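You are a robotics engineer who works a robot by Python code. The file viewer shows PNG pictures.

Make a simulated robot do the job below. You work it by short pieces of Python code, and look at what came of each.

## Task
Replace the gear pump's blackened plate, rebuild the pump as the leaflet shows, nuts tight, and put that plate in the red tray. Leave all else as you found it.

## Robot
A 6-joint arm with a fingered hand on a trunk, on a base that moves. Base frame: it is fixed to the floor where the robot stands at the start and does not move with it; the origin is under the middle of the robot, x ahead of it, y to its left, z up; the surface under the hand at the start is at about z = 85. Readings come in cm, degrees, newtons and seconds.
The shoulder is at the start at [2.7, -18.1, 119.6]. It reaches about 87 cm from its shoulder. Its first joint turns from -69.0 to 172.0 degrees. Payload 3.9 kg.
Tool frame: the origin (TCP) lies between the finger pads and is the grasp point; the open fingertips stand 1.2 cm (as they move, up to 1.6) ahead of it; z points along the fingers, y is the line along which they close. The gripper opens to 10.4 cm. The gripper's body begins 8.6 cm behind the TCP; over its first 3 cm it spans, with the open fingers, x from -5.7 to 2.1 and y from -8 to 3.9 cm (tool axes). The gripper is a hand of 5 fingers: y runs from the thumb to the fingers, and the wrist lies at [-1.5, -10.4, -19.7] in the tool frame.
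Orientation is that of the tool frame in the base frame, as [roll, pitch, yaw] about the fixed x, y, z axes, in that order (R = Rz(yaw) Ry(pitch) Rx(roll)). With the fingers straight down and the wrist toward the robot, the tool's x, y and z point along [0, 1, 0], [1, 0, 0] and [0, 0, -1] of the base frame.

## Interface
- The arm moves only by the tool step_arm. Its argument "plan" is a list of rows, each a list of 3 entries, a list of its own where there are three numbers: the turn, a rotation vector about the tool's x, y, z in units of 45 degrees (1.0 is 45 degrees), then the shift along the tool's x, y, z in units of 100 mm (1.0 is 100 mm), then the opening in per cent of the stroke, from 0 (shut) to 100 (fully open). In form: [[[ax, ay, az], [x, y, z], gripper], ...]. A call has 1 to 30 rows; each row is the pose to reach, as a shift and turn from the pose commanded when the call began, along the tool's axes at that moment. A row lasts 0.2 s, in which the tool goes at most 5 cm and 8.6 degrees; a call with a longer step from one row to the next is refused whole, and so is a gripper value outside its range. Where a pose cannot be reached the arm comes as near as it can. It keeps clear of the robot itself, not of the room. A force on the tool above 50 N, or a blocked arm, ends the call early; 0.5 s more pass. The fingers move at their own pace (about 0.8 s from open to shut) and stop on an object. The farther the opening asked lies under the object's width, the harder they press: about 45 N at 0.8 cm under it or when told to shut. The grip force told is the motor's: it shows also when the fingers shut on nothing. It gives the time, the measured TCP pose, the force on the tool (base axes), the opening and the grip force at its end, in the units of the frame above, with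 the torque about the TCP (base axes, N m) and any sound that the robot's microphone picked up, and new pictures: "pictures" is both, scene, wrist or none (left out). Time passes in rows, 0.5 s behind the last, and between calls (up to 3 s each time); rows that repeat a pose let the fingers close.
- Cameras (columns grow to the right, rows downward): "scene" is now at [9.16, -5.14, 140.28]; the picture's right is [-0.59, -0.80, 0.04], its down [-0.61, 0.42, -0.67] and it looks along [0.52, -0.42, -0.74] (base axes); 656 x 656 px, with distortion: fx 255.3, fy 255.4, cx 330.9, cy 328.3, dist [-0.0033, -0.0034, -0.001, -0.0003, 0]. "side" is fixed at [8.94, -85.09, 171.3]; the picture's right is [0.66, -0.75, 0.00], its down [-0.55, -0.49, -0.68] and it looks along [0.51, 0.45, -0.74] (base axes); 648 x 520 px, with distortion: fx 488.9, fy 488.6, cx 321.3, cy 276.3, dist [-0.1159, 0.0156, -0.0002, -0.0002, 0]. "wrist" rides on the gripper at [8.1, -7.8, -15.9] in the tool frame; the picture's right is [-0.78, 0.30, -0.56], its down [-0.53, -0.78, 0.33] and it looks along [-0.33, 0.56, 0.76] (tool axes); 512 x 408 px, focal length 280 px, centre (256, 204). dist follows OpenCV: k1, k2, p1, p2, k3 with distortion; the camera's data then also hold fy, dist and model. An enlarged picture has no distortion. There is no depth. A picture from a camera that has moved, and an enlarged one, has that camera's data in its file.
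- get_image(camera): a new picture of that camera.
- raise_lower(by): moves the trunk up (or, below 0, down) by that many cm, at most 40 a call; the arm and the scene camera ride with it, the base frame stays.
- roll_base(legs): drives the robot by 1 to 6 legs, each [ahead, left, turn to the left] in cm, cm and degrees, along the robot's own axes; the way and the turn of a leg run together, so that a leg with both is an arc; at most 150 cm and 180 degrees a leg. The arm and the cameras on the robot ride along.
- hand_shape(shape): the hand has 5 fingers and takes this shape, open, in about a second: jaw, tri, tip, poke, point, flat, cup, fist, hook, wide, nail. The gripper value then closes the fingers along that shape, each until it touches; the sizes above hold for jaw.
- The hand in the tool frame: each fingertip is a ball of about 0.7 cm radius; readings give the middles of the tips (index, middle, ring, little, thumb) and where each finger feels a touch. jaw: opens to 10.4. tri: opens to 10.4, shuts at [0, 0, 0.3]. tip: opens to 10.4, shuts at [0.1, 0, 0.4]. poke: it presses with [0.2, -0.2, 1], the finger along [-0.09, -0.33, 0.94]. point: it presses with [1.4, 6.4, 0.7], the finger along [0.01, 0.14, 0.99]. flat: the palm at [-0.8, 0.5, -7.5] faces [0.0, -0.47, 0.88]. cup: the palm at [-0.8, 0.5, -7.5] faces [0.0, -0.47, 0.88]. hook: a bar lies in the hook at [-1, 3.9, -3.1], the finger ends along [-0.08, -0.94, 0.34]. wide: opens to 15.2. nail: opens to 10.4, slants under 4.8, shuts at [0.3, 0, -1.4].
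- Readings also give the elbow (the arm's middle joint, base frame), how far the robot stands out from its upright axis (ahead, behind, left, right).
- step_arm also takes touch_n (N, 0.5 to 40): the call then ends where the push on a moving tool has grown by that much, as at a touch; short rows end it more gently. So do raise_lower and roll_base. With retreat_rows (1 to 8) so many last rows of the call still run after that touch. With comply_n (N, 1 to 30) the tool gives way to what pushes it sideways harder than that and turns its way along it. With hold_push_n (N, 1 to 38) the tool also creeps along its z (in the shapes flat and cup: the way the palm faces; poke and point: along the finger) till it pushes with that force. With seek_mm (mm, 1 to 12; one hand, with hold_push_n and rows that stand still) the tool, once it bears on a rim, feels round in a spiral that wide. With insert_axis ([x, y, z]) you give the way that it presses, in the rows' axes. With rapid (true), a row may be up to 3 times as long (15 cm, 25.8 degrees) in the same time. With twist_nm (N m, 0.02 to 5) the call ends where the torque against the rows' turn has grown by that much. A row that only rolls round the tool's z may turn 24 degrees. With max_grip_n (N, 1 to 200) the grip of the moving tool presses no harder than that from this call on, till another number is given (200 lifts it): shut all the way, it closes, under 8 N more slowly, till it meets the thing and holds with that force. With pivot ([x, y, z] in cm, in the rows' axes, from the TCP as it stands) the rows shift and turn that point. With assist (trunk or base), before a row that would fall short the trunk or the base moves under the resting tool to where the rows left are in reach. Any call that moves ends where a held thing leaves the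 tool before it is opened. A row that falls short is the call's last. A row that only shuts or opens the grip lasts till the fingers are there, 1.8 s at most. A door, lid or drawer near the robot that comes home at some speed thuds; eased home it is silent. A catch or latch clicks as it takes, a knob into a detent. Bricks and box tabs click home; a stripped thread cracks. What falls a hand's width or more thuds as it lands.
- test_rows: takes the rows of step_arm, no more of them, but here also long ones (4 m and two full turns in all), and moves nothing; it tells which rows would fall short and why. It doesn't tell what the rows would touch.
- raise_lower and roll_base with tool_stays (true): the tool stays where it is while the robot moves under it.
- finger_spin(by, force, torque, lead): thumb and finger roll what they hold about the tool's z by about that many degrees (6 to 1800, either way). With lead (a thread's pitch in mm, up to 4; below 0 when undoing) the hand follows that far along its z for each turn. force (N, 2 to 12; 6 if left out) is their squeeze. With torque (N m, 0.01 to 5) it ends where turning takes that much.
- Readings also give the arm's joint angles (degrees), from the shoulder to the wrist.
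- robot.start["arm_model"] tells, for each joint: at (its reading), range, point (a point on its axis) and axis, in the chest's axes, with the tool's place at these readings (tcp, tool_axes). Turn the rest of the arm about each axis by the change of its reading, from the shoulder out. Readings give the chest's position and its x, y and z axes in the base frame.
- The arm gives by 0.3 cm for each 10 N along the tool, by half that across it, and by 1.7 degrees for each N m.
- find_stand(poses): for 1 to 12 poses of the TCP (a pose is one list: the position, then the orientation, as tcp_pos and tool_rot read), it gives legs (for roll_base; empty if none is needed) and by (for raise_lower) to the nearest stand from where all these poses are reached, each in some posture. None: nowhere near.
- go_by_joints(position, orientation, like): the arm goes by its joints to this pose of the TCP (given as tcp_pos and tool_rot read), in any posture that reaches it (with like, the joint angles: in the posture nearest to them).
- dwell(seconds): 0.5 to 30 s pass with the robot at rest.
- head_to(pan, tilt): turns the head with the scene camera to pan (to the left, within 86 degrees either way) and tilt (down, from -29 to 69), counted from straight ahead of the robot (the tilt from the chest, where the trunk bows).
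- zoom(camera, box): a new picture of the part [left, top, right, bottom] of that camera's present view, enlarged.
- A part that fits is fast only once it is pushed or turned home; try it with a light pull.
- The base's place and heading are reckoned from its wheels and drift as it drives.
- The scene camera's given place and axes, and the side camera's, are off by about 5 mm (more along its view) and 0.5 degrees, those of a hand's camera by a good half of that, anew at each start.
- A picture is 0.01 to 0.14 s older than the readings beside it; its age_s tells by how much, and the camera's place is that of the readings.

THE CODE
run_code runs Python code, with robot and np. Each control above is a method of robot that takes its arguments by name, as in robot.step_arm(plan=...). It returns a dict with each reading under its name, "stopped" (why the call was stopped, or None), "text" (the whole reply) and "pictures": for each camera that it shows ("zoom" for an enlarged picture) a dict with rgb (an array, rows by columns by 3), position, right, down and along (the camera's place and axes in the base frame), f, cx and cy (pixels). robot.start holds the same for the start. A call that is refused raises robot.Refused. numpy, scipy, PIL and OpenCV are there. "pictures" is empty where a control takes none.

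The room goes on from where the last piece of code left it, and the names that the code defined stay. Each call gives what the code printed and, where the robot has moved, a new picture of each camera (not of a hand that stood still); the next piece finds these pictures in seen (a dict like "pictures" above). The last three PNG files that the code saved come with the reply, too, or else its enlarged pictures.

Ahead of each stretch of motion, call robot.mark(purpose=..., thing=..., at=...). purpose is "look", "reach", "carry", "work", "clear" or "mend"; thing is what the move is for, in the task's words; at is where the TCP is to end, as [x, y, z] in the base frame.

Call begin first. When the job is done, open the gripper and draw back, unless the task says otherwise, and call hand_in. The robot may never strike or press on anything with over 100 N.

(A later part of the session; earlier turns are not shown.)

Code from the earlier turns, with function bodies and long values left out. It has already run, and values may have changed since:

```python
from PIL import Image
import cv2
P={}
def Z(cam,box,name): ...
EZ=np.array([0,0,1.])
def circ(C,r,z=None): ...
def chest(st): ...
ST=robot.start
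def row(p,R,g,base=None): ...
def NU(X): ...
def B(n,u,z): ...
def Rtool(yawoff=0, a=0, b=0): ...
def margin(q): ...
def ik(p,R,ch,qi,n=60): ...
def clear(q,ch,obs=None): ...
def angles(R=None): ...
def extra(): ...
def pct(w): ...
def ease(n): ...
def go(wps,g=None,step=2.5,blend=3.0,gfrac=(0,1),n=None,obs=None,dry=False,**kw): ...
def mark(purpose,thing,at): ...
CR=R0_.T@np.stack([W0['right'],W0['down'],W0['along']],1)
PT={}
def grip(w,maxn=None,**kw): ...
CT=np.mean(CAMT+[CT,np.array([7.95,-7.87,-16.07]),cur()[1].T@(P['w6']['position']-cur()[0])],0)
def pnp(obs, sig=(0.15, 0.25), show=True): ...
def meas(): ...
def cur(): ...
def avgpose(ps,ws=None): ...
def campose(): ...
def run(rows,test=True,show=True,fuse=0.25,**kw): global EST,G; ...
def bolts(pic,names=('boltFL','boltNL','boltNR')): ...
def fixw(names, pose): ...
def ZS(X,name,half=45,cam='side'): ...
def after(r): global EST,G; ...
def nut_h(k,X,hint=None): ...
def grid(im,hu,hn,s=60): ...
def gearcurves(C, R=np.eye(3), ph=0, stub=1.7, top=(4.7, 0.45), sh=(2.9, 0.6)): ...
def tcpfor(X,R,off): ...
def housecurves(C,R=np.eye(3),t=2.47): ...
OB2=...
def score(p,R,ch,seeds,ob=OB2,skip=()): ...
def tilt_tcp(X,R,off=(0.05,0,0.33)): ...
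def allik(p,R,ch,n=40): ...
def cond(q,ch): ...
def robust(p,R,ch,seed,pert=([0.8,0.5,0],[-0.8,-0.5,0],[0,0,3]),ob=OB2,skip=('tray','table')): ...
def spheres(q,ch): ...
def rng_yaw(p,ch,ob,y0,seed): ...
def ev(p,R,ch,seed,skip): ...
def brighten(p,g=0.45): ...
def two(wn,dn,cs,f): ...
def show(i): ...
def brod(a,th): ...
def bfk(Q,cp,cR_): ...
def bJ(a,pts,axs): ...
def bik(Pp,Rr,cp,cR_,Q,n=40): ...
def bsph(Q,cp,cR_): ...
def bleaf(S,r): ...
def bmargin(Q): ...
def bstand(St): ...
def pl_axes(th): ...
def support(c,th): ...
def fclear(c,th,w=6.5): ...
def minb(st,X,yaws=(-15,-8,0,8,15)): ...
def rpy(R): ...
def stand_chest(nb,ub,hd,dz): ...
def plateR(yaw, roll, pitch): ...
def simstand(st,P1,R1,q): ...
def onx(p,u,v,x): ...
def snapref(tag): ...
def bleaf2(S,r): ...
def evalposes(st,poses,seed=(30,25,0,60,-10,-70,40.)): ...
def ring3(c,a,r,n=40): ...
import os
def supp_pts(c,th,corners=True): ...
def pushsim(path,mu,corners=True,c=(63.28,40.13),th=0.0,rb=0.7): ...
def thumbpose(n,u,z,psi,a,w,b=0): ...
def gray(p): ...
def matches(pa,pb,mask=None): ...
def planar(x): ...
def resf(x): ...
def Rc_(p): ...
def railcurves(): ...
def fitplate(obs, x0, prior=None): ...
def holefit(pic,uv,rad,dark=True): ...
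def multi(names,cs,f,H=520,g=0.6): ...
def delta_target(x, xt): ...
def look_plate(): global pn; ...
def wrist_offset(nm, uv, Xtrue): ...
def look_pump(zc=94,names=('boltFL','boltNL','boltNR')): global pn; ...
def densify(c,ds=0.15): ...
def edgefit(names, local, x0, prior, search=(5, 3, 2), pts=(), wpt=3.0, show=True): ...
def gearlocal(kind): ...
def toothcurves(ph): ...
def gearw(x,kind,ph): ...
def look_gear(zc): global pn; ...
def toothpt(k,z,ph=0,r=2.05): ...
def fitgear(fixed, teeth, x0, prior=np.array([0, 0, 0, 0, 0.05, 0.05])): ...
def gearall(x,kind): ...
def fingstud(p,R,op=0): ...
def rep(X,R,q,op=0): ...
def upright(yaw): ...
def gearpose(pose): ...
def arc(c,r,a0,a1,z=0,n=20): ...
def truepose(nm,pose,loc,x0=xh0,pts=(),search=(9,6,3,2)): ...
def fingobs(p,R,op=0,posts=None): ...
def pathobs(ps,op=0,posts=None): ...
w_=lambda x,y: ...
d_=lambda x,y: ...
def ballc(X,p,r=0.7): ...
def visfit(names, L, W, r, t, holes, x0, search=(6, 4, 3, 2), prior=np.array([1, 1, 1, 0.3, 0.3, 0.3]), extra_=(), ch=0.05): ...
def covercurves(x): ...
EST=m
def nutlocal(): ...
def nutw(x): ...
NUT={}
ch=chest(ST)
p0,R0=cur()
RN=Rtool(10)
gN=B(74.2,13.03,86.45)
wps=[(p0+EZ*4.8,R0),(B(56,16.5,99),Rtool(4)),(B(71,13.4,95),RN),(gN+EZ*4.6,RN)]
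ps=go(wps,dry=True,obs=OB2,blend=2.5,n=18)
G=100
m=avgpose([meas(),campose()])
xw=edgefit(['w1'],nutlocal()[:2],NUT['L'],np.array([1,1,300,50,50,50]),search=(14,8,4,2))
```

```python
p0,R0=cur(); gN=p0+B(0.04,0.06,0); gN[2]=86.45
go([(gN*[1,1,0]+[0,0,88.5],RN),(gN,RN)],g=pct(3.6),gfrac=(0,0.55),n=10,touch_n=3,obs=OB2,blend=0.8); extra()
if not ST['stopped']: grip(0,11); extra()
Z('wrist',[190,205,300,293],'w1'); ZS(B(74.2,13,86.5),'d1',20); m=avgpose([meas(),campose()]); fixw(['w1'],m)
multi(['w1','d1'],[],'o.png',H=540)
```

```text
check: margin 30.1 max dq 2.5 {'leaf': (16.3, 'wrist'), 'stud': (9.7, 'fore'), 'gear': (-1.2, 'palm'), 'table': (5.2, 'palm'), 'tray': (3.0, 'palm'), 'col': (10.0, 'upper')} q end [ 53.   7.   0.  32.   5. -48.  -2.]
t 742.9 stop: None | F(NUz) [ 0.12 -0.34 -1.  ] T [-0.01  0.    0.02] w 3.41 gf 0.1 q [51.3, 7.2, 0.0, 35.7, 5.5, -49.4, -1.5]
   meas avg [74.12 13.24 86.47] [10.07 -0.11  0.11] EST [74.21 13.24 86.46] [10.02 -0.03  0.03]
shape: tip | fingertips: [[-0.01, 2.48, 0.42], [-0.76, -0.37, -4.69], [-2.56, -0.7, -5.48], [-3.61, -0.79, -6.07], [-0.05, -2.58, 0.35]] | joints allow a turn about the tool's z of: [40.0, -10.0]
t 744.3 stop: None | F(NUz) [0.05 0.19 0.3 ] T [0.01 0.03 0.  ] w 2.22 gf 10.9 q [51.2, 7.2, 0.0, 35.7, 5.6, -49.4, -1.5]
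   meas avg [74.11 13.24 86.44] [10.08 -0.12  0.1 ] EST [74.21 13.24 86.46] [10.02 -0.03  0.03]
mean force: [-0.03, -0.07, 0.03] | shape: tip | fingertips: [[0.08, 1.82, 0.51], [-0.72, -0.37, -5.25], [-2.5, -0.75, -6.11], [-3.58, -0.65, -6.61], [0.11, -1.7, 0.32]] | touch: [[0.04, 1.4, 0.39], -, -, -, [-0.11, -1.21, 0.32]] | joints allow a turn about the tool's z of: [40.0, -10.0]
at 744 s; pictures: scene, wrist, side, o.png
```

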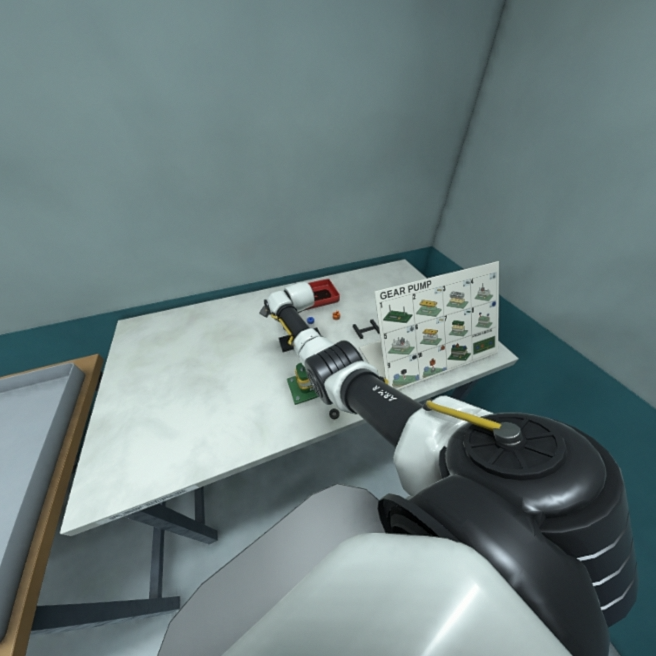

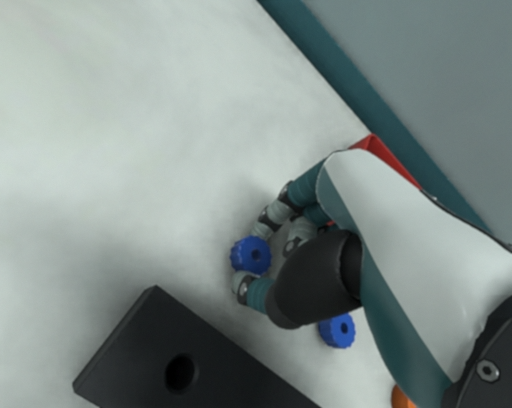

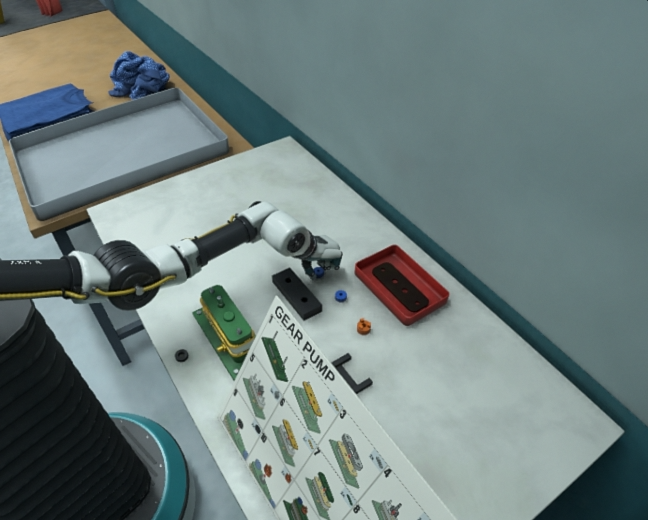

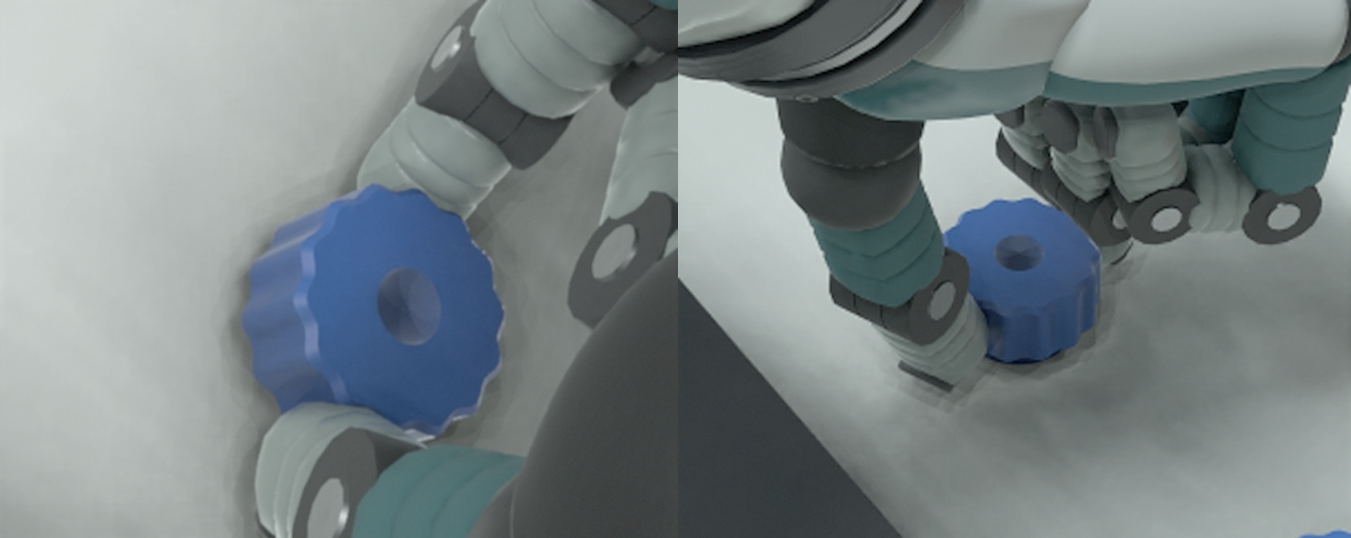

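```python
xw=edgefit(['w1'],[circ([0,0,0],0.42),circ([0,0,-0.03],1.33)],np.r_[NU(m[0])[:2],86.72,0,0,0],np.array([1,1,300,50,50,50]),search=(14,8,4,2))
offN=m[1].T@(B(*xw[:3])-m[0]); print('nut top in tool',offN)
def predict(p,R,pts):
    pic=dict(P['w1']); pic['position']=p+R@CT; pic['right'],pic['down'],pic['along']=(R@CR).T
    out={}
    for k,X in pts.items():
        d=X-pic['position']; z=d@pic['along']; out[k]=(int(256+280*(d@pic['right'])/z),int(204+280*(d@pic['down'])/z))
    return out
PT['shaft']=B(48.40,15.98,96.67); PT['studL']=B(48.36,11.49,94.86); PT['boltFR']=B(51.65,26.87,86.37)
for yaw in (10,30,45,60,74): print(yaw,predict(B(48.36,11.49,96.9),Rtool(yaw),{k:PT[k] for k in('boltFL','boltNL','boltNR','shaft','studL','studR','boss')}))
for yaw in (0,25,45): print('R',yaw,predict(B(48.45,24.08,96.9),Rtool(yaw),{k:PT[k] for k in('boltFL','boltNL','boltNR','shaft','studL','studR','boss')}))
```

```text
edgefit [74.19 13.17 86.72 -0.   -0.   -0.  ] inliers 50 of 58
nut top in tool [ 0.05  0.09 -0.28]
10 {'boltFL': (188, 233), 'boltNL': (147, 287), 'boltNR': (289, 390), 'shaft': (293, 293), 'studL': (235, 260), 'studR': (344, 350), 'boss': (305, 320)}
30 {'boltFL': (202, 235), 'boltNL': (147, 270), 'boltNR': (254, 440), 'shaft': (283, 310), 'studL': (235, 260), 'studR': (324, 402), 'boss': (289, 350)}
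45 {'boltFL': (211, 240), 'boltNL': (151, 258), 'boltNR': (214, 471), 'shaft': (271, 319), 'studL': (235, 260), 'studR': (298, 438), 'boss': (271, 369)}
60 {'boltFL': (218, 246), 'boltNL': (157, 248), 'boltNR': (164, 492), 'shaft': (258, 325), 'studL': (235, 260), 'studR': (259, 469), 'boss': (247, 383)}
74 {'boltFL': (224, 254), 'boltNL': (165, 240), 'boltNR': (109, 497), 'shaft': (243, 326), 'studL': (235, 260), 'studR': (213, 487), 'boss': (220, 388)}
R 0 {'boltFL': (53, 161), 'boltNL': (-8, 222), 'boltNR': (203, 320), 'shaft': (142, 191), 'studL': (64, 161), 'studR': (235, 260), 'boss': (181, 231)}
R 25 {'boltFL': (124, 134), 'boltNL': (57, 158), 'boltNR': (184, 323), 'shaft': (178, 159), 'studL': (131, 119), 'studR': (235, 259), 'boss': (197, 212)}
R 45 {'boltFL': (175, 134), 'boltNL': (114, 136), 'boltNR': (169, 319), 'shaft': (211, 150), 'studL': (184, 111), 'studR': (235, 259), 'boss': (214, 205)}
at 744 s; pictures: none, as the robot has not moved
```

```python
p0,R0=cur(); RH=Rtool(74); hN=B(48.36,11.49,97.2)-RH@offN
print(NU(hN))
wps=[(p0+EZ*3.0,R0),(B(66,12.5,96.5),Rtool(22)),(B(52,11.4,99.0),Rtool(66)),(hN+EZ*1.0,RH),(hN,RH)]
ps=go(wps,dry=True,obs=OB2,blend=2.5,n=24); pathobs(ps,0,{'shaft':(48.4,15.98,96.67,0.45)})
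mark('carry','left nut',hN-EZ*1.0)
go(wps,obs=OB2,blend=2.5,n=24); extra()
Z('wrist',[110,200,340,384],'w0'); Z('wrist',[190,205,300,293],'w1'); ZS(B(48.4,12,95.5),'d1',20); ZS(B(48.4,12,95.5),'s1',16,'scene')
m=avgpose([meas(),campose()]); fixw(['w0','w1'],m)
xcov=np.array([48.42,17.84,94.03,0.1,0,0])
xn=np.r_[NU(m[0]+m[1]@offN),0,0,0]
multi(['w0','d1','s1'],nutw(xn)+covercurves(xcov)[:1]+covercurves(xcov)[2:]+[circ(PT['studL'],0.36),circ(PT['shaft'],0.38),circ(PT['boltNL'],0.5)],'o.png',H=560)
```

```text
[48.39 11.59 96.92]
check: margin 14.2 max dq 8.2 {'leaf': (9.3, 'wrist'), 'stud': (6.9, 'palm'), 'gear': (-1.2, 'palm'), 'table': (5.5, 'palm'), 'tray': (3.2, 'palm'), 'col': (5.5, 'upper')} q end [  16.   25.    0.  116.   57. -100.  -34.]
every row is in reach
{'shaft': (np.float64(0.96), 23)}
check: margin 14.2 max dq 8.2 {'leaf': (9.3, 'wrist'), 'stud': (6.9, 'palm'), 'gear': (-1.2, 'palm'), 'table': (5.5, 'palm'), 'tray': (3.2, 'palm'), 'col': (5.5, 'upper')} q end [  16.   25.    0.  116.   57. -100.  -34.]
t 749.9 stop: None | F(NUz) [ 0.77 -0.21  0.  ] T [ 0.03 -0.05  0.01] w 2.23 gf 11.4 q [15.8, 25.6, 0.0, 116.8, 57.8, -99.3, -33.4]
   meas avg [48.21 11.65 96.86] [73.73 -0.24  0.43] EST [48.34 11.61 96.9 ] [73.93 -0.06  0.11]
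shape: tip | fingertips: [[0.08, 1.82, 0.51], [-0.76, -0.29, -5.88], [-2.49, -0.4, -6.63], [-3.69, -0.51, -7.09], [0.1, -1.65, 0.26]] | touch: [[0.22, 1.41, 0.43], -, -, -, [0.03, -1.23, 0.26]] | joints allow a turn about the tool's z of: [70.0, -30.0]
at 750 s; pictures: scene, wrist, side, w1.png, o.png
```

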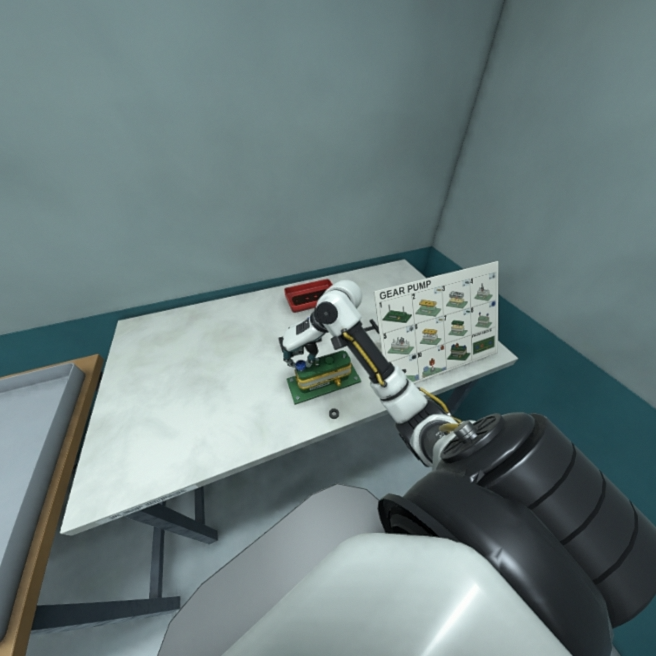

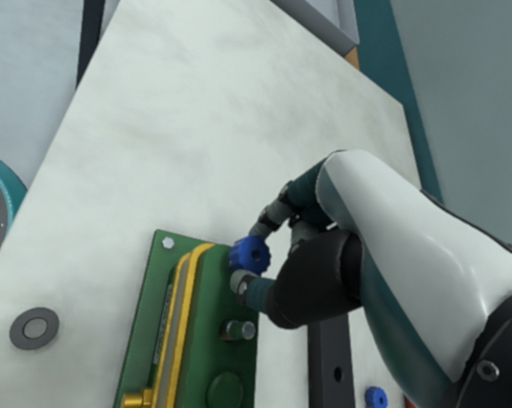

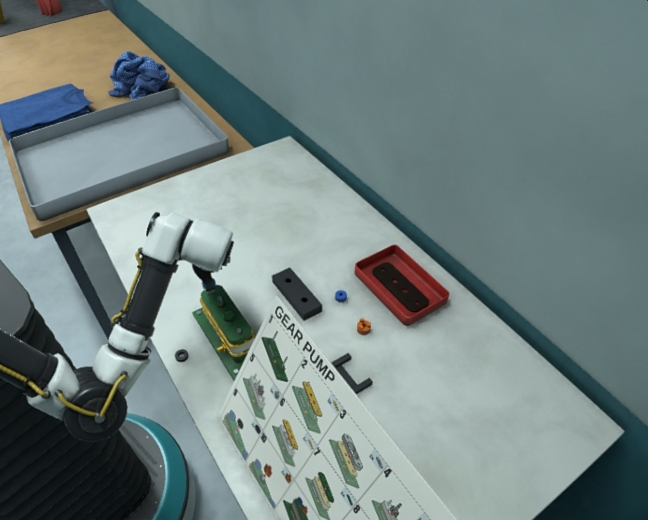

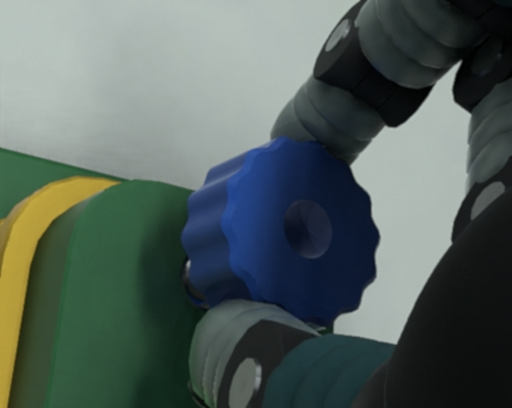

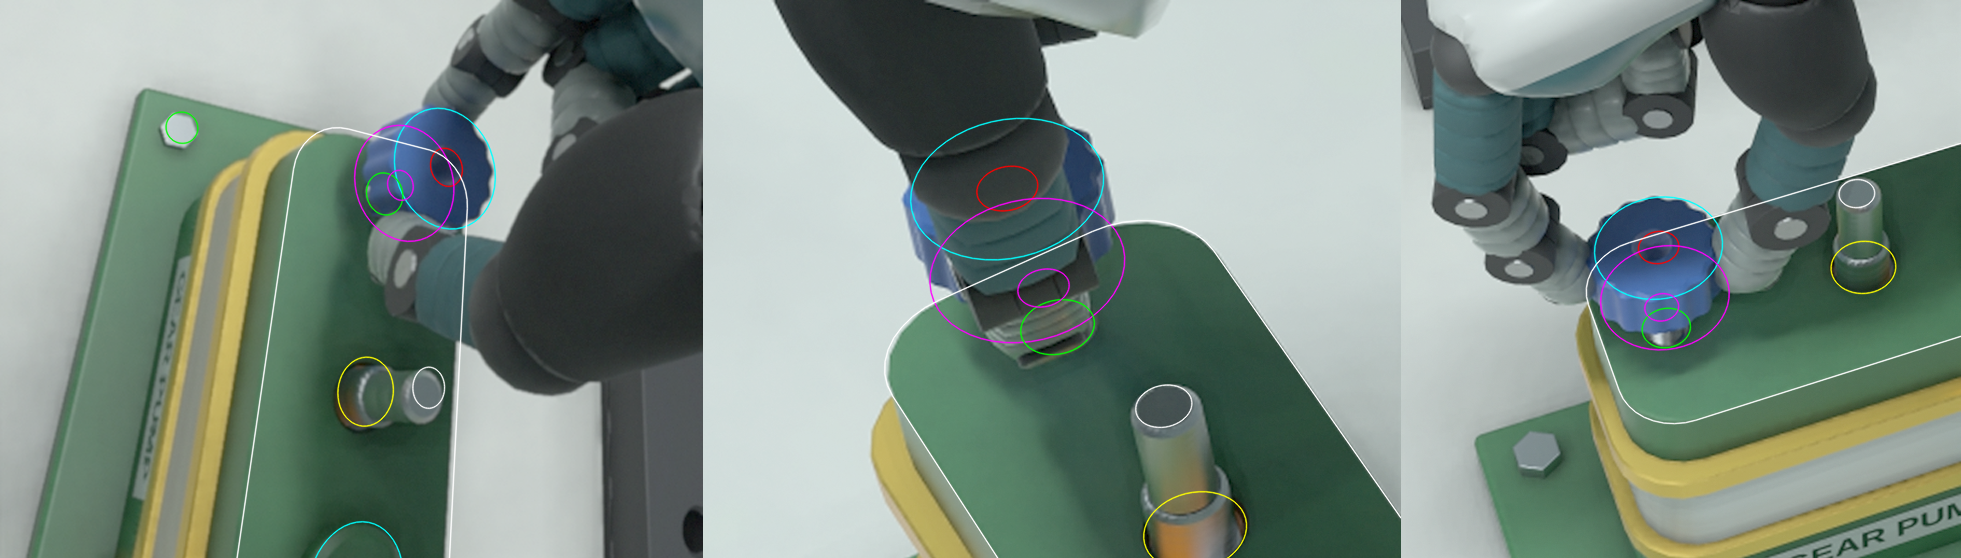

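```python
Z('wrist',[110,200,340,384],'w0'); s=560/408
pn=pnp([('w0','shaft',423/s,396/s)]+bolts('w0',('boltNL',))); fixw(['w0','w1'],pn[:2])
xn=np.r_[NU(pn[0]+pn[1]@offN),0,0,0]; print(xn)
NL_=[circ([0,0,0],0.42),circ([0,0,-0.03],1.33)]
xa=edgefit(['w1'],NL_,xn,np.array([1,1,300,50,50,50]),search=(6,4,2))
xb=edgefit(['w1','s1'],NL_,xn,np.array([1,1,1,50,1,1]),search=(6,4,2))
multi(['w0','d1','s1'],nutw(xb)+[circ(B(*xb[:3])-EZ*0.7,1.38),circ(PT['studL'],0.36),circ(PT['shaft'],0.38)],'o.png',H=560)
```

```text
pnp [48.29 11.49 96.86] [73.79 -0.16  0.23] by cam [48.15 11.64 96.79] read [48.34 11.61 96.9 ] res [ 0.01 -0.01 -0.    0.  ]
[48.26 11.38 97.15  0.    0.    0.  ]
edgefit [48.23 11.36 97.15 -0.   -0.    0.  ] inliers 48 of 57
edgefit [48.14 11.41 97.28  0.   -0.4   0.63] inliers 85 of 110
at 750 s; pictures: o.png
```

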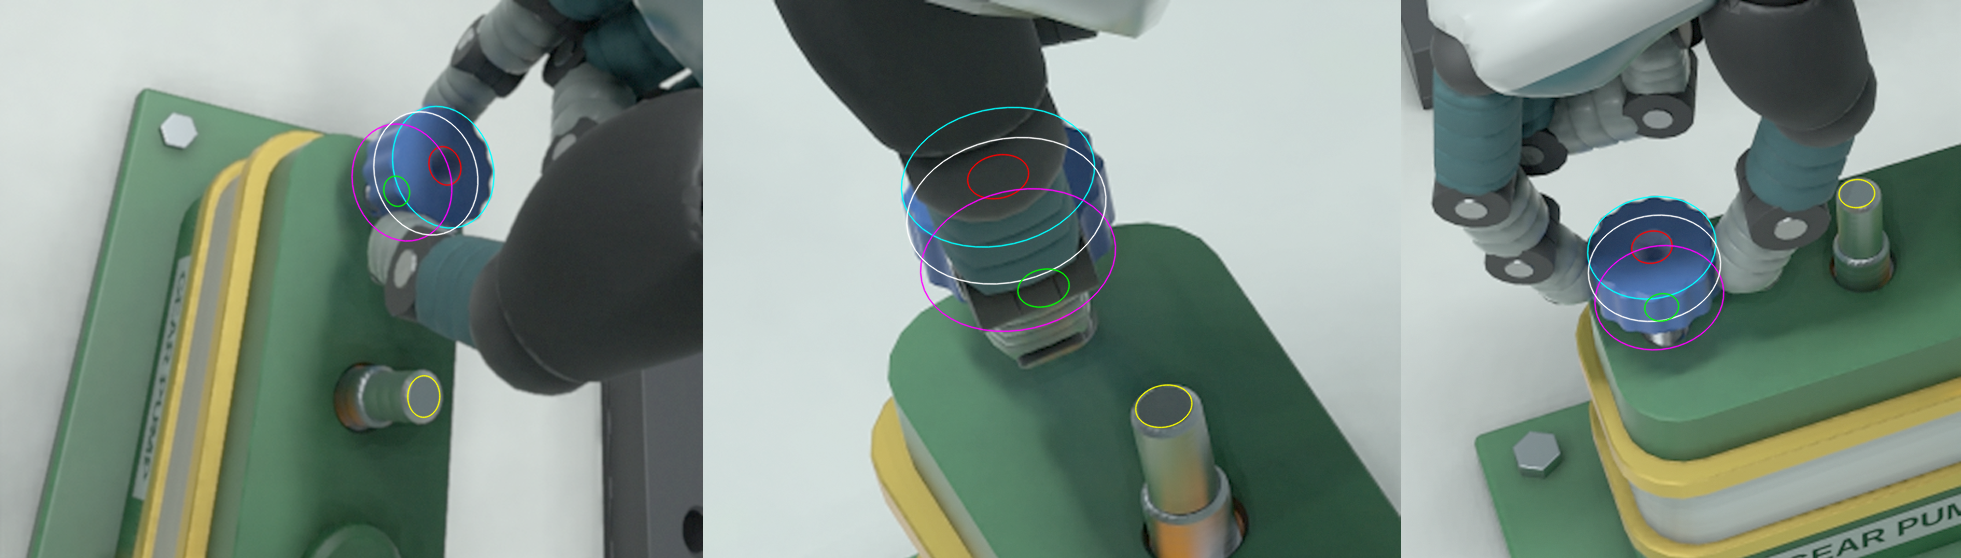

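```python
p0,R0=cur(); pA=p0+B(0.14,0.09,-0.25); RA=Rtool(74)
mark('carry','left nut',pA-EZ*0.7)
rows=[row((p0+pA)/2,RA,0),row(pA,RA,0)]+[row(pA-EZ*z,RA,0) for z in (0.15,0.3,0.45,0.6,0.75,0.9,1.0)]
run(rows,touch_n=2.5); extra()
Z('wrist',[110,200,340,384],'w0'); Z('wrist',[190,205,300,293],'w1'); ZS(B(48.4,12,95.5),'d1',20); ZS(B(48.4,12,95.5),'s1',16,'scene')
m=avgpose([meas(),campose()]); fixw(['w0','w1'],m)
xn=np.array([48.36,11.49,96.27,0,0,0])
multi(['w0','d1','s1'],nutw(xn)+[circ(PT['shaft'],0.38)],'o.png',H=560); os.remove('w1.png')
```

```text
t 752.5 stop: stopped in row 9: the force on the tool changed by as much as was asked; the commanded pose now lies on the row's line, as far along as the tool got | F(NUz) [-0.57  2.53  2.2 ] T [ 0.01  0.03 -0.01] w 2.27 gf 11.1 q [15.4, 24.8, 0.0, 115.3, 56.8, -98.5, -35.1]
   meas avg [48.45 11.71 95.85] [73.69 -0.26  0.48] EST [48.45 11.71 95.85] [73.69 -0.26  0.48]
shape: tip | fingertips: [[0.08, 1.82, 0.51], [-0.76, -0.29, -5.88], [-2.49, -0.4, -6.63], [-3.69, -0.51, -7.09], [0.12, -1.79, 0.37]] | touch: [[0.19, 1.4, 0.38], -, -, -, [-0.02, -1.27, 0.28]] | joints allow a turn about the tool's z of: [70.0, -30.0] | stopped in row 9: the force on the tool changed by as much as was asked; the commanded pose now lies on the row's line, as far along as the tool got
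at 752 s; pictures: scene, wrist, side, o.png
```

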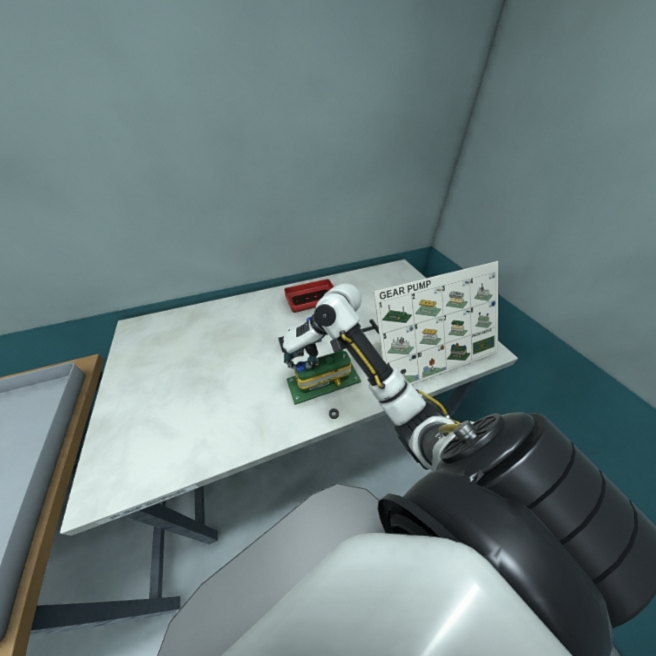

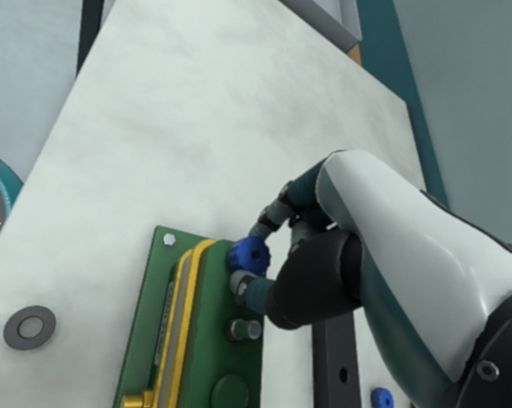

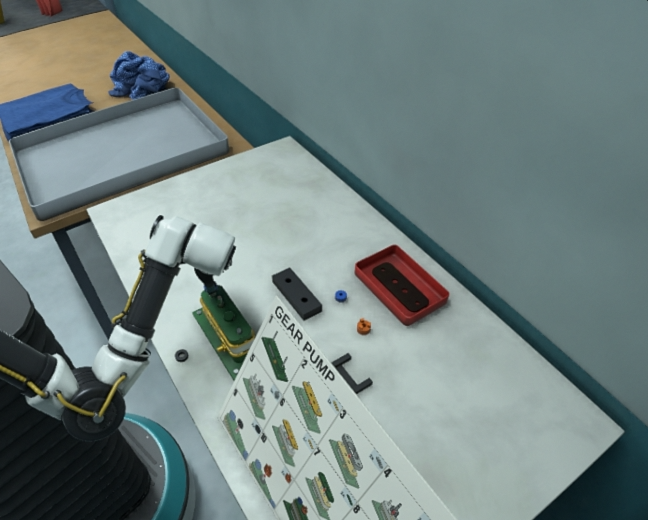

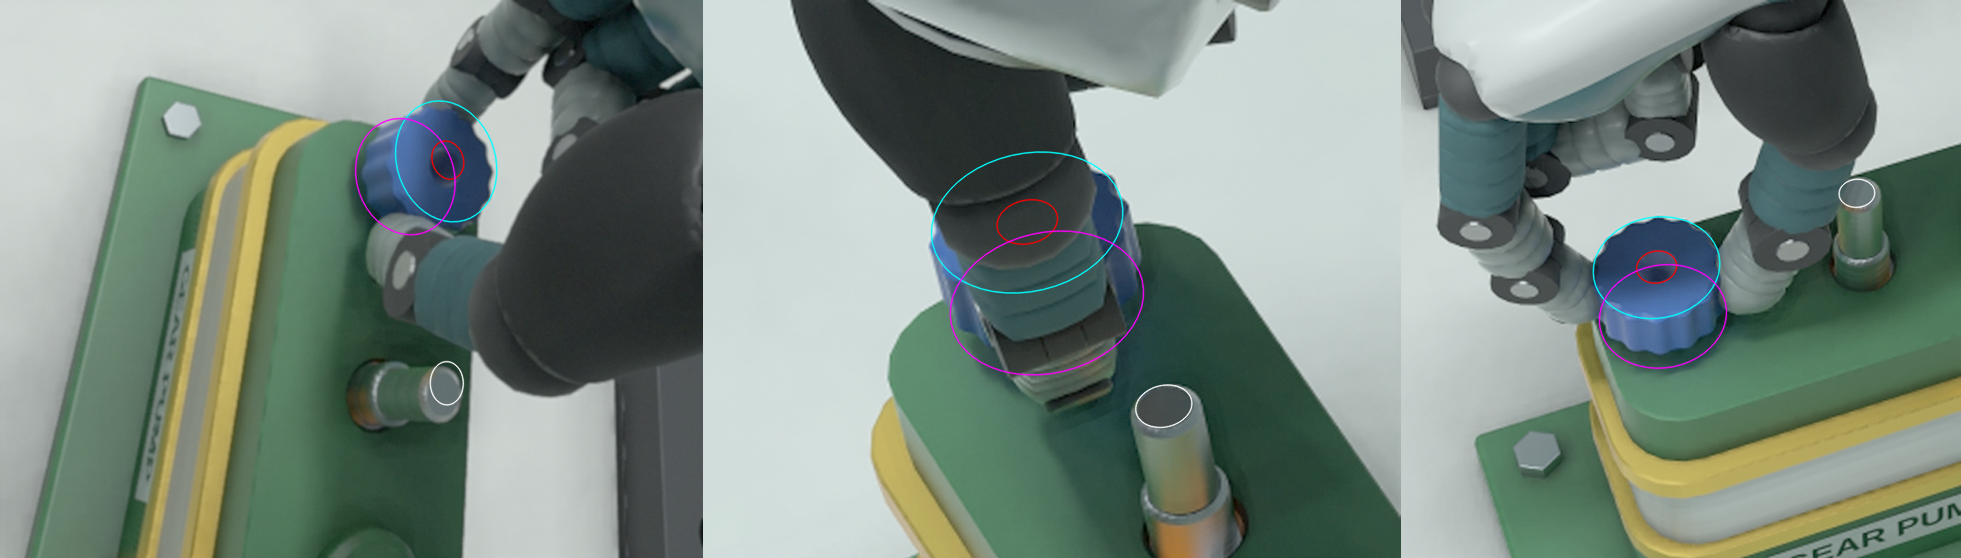

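```python
def tcpL(y,z): 
    f=np.clip(y/74,0,1); return B(48.36+0.02*f,11.49+0.13*f,z)-Rtool(y)@np.array([0.04,0.05,0])
def tstroke(fn,ya,yb,z,dz=0.06,wopen=3.1,force=13,nb=5,nt=5,first=False,**kw):
    global EST
    p0,R0=cur(); y0=angles(R0)[0]; rows=[]
    if not first:
        rows.append(row(p0,R0,pct(wopen)))
        e0=p0-fn(y0,z)
        for t in ease(nb): y=y0+(ya-y0)*t; rows.append(row(fn(y,z)+e0*(1-t),Rtool(y),pct(wopen)))
        rows.append(row(fn(ya,z),Rtool(ya),0)); e0=np.zeros(3)
    else: ya=y0; e0=(p0-fn(y0,z))
    for t in ease(nt): y=ya+(yb-ya)*t; rows.append(row(fn(y,z-dz*min(1,2*t))+e0*(1-t),Rtool(y),0))
    r=run(rows,show=False,fuse=0.15,max_grip_n=force,**kw); m=avgpose([meas(),campose()])
    if not r['stopped']: EST=avgpose([(fn(yb,z-dz),Rtool(yb)),m],[0.85,0.15])
    print('t',r['t'],(r['stopped'] or '')[:70],'z',round(m[0][2],2),'cmd',round(z-dz,2),'NU',NU(m[0])[:2],'yaw',round(angles(m[1])[0],1),'F',NU(r['ft_force']),'Tz',r['torque'][2],'w',r['grip_width'],'gf',r['grip_force'],[l for l in r['text'].split('\n') if 'sound' in l or 'heard' in l])
    return r
mark('work','left nut',tcpL(0,95.45))
zL=95.85; turnedL=0
r=tstroke(tcpL,74,0,zL,dz=0.05,first=True,nt=8,force=12,twist_nm=0.15); turnedL+=74
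for i in range(2):
    if r['stopped']: break
    zL=95.88-0.125*turnedL/360
    r=tstroke(tcpL,76,0,zL,twist_nm=0.15); turnedL+=76
ZS(B(48.4,12,95.5),'d1',20); Z('wrist',[190,205,300,293],'w1'); m=avgpose([meas(),campose()]); fixw(['w1'],m)
multi(['w1','d1'],nutw(np.array([48.36,11.49,96.2,0,0,0]))+[circ(PT['shaft'],0.38)],'o.png',H=560)
```

```text
t 754.5  z 95.83 cmd 95.8 NU [48.39 11.5 ] yaw 0.1 F [1.79 1.7  1.5 ] Tz -0.03 w 2.1 gf 12.1 []
t 758.7  z 95.75 cmd 95.79 NU [48.34 11.6 ] yaw 0.1 F [ 0.23  0.87 -0.5 ] Tz 0.04 w 2.19 gf 13.0 []
t 763.2  z 95.75 cmd 95.77 NU [48.46 11.57] yaw -0.2 F [ 3.41  1.16 -0.3 ] Tz 0.03 w 2.2 gf 12.8 []
at 763 s; pictures: scene, wrist, side, o.png
```

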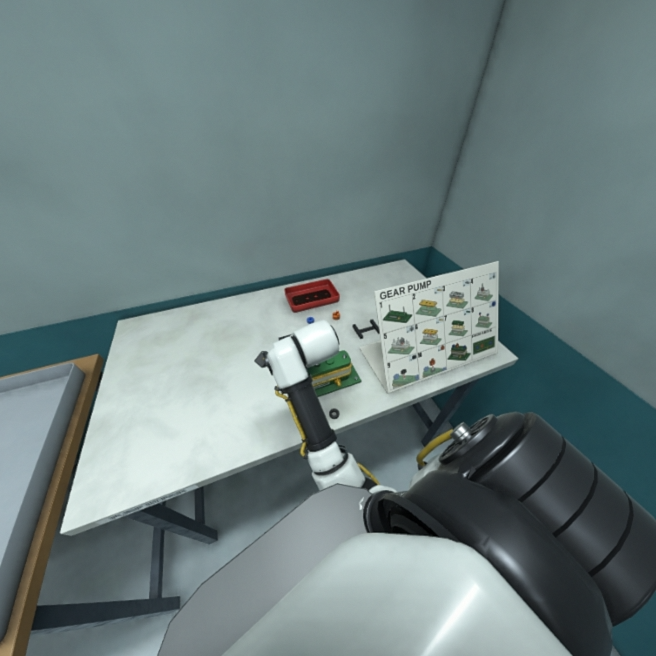

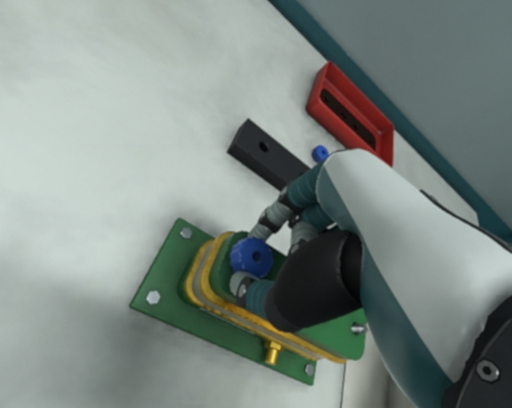

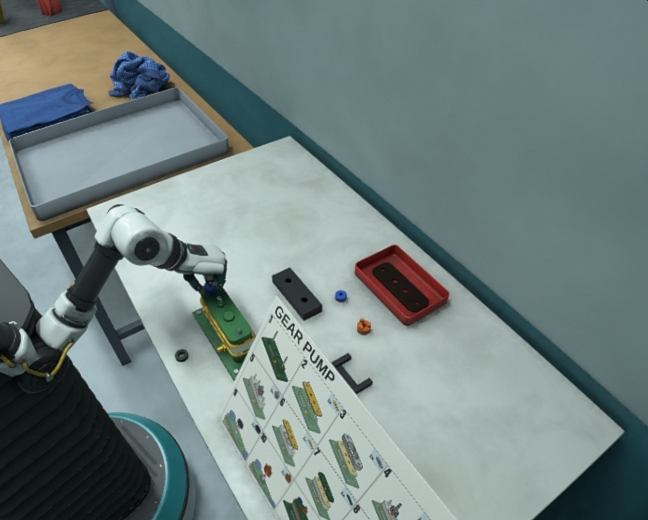

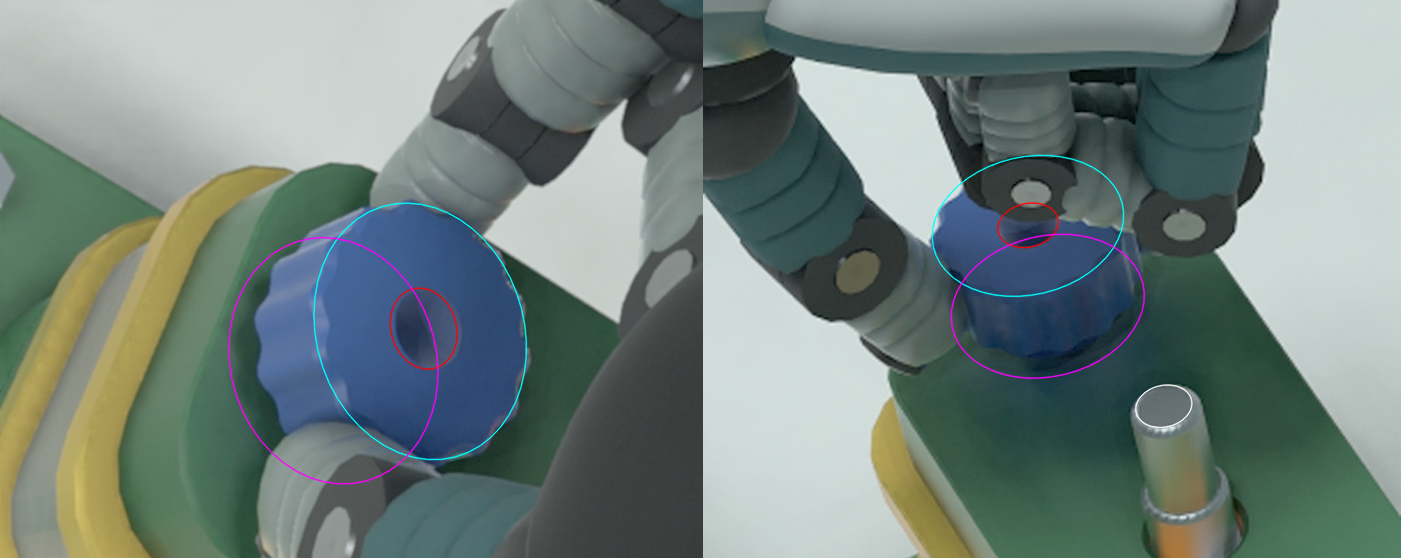

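```python
def tcpL(y,z): 
    f=np.clip(y/74,0,1); return B(48.41-0.03*f,11.52+0.10*f,z)-Rtool(y)@np.array([0.04,0.05,0])
REF=[ZS(B(48.4,12,95.5),'d1',20)['rgb']]
for i in range(5):
    zL=95.88-0.125*turnedL/360
    r=tstroke(tcpL,76,0,zL,dz=0.09,twist_nm=0.15); turnedL+=76
    if r['stopped']: break
REF.append(ZS(B(48.4,12,95.5),'d1',20)['rgb']); os.remove('d1.png')
def strip(ims,box,f,sc=3,g=0.55):
    out=[]
    for im in ims:
        c=(255*(im[box[1]:box[3],box[0]:box[2]]/255.)**g).astype(np.uint8); c=cv2.resize(c,None,fx=sc,fy=sc,interpolation=cv2.INTER_CUBIC)
        for y in range(0,c.shape[0],20*sc): c[y,::6]=255
        out.append(c)
    Image.fromarray(np.hstack(out)).save(f)
strip(REF,(190,160,430,380),'o.png'); print(turnedL)
```

```text
t 767.7  z 95.67 cmd 95.71 NU [48.58 11.57] yaw 0.1 F [ 2.34 -0.93  0.2 ] Tz 0.0 w 2.1 gf 13.3 []
t 772.2  z 95.73 cmd 95.69 NU [48.5  11.56] yaw -0.0 F [ 1.65 -1.58  0.6 ] Tz 0.04 w 2.12 gf 13.2 []
t 776.5  z 95.69 cmd 95.66 NU [48.42 11.49] yaw 0.0 F [2.43 0.18 0.8 ] Tz 0.04 w 2.19 gf 12.6 []
t 780.7  z 95.7 cmd 95.63 NU [48.46 11.47] yaw 0.0 F [4.33 0.71 2.2 ] Tz 0.03 w 1.95 gf 12.9 []
t 786.2  z 95.69 cmd 95.61 NU [48.32 11.6 ] yaw -0.0 F [ 2.48 -1.18  1.2 ] Tz 0.01 w 2.12 gf 13.1 []
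606
at 786 s; pictures: scene, wrist, side, o.png
```

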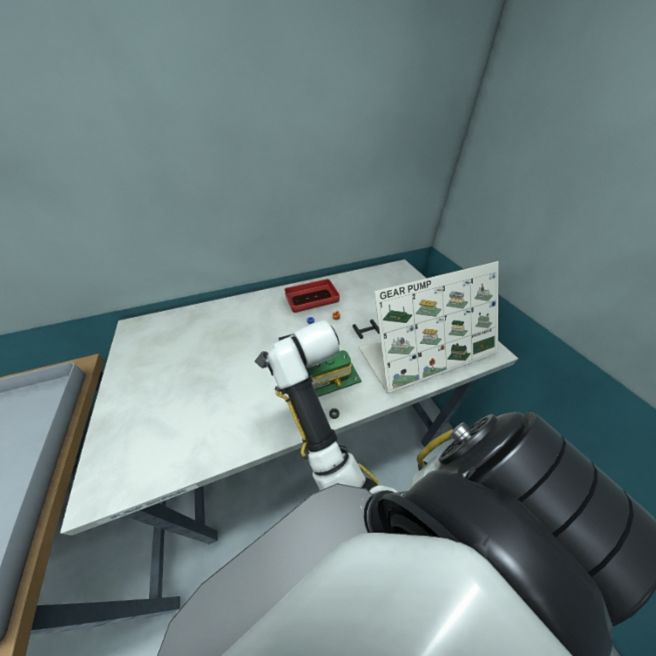

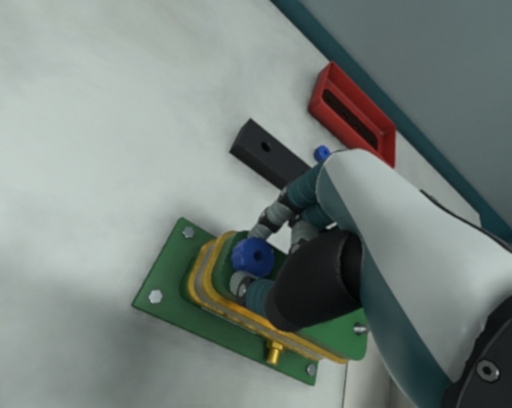

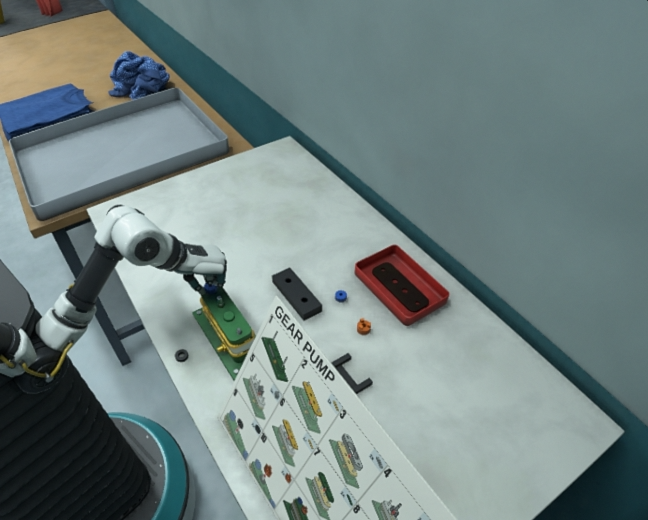

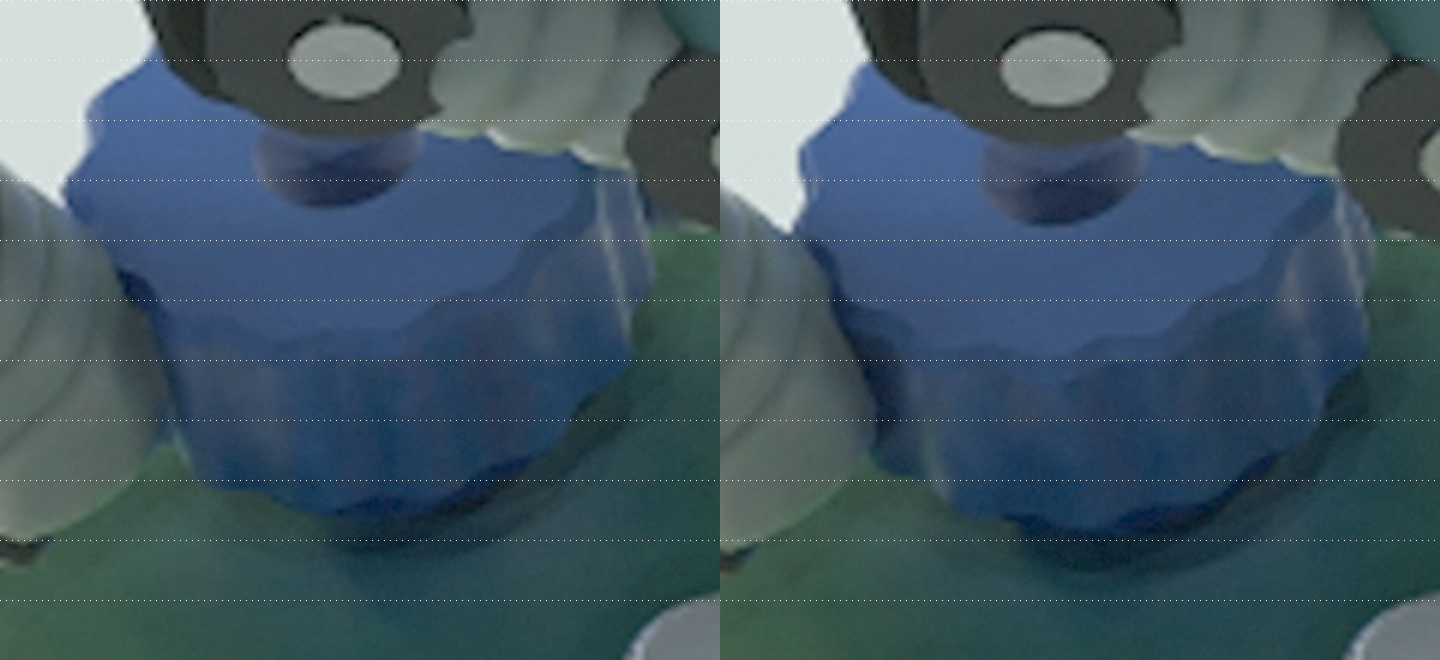

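```python
def tcpL(y,z): 
    f=np.clip(y/74,0,1); return B(48.45-0.07*f,11.52+0.10*f,z)-Rtool(y)@np.array([0.04,0.05,0])
for i in range(10):
    zL=95.9-0.125*turnedL/360
    r=tstroke(tcpL,76,0,zL,dz=0.05,twist_nm=0.12)
    if r['stopped']: turnedL+=76-angles(cur()[1])[0]; break
    turnedL+=76
    if abs(r['torque'][2])>0.08: break
REF.append(ZS(B(48.4,12,95.5),'d1',20)['rgb']); os.remove('d1.png')
strip(REF[1:],(190,160,430,380),'o.png'); print(turnedL)
```

```text
t 791.6  z 95.6 cmd 95.64 NU [48.35 11.49] yaw 0.4 F [0.05 2.16 1.8 ] Tz 0.0 w 2.44 gf 8.8 []
t 796.1  z 95.5 cmd 95.61 NU [48.39 11.56] yaw 0.2 F [0.64 0.86 0.6 ] Tz 0.03 w 2.22 gf 13.2 []
t 800.5  z 95.47 cmd 95.59 NU [48.41 11.63] yaw 0.1 F [ 2.08  1.21 -0.4 ] Tz 0.04 w 2.39 gf 13.1 []
t 805.3  z 95.44 cmd 95.56 NU [48.48 11.47] yaw 0.0 F [-0.65  1.83  0.3 ] Tz 0.0 w 2.03 gf 12.7 []
t 809.9  z 95.59 cmd 95.53 NU [48.39 11.49] yaw 0.2 F [1.67 1.21 0.9 ] Tz -0.01 w 2.16 gf 12.9 []
t 814.4  z 95.56 cmd 95.51 NU [48.45 11.52] yaw -0.1 F [ 1.1  -1.33  1.3 ] Tz -0.01 w 2.14 gf 13.0 []
t 818.7  z 95.48 cmd 95.48 NU [48.48 11.4 ] yaw 0.0 F [0.93 0.37 0.  ] Tz 0.05 w 2.39 gf 13.0 []
t 823.0  z 95.55 cmd 95.45 NU [48.43 11.48] yaw 0.1 F [2.14 2.23 0.  ] Tz -0.01 w 2.2 gf 13.2 []
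t 827.4  z 95.47 cmd 95.43 NU [48.37 11.43] yaw 0.1 F [ 0.47 -0.95  0.6 ] Tz -0.02 w 2.23 gf 6.2 []
t 831.9  z 95.38 cmd 95.4 NU [48.48 11.62] yaw -0.1 F [ 1.31 -1.69 -0.6 ] Tz 0.04 w 2.35 gf 6.8 []
1366
at 832 s; pictures: scene, wrist, side, o.png
```

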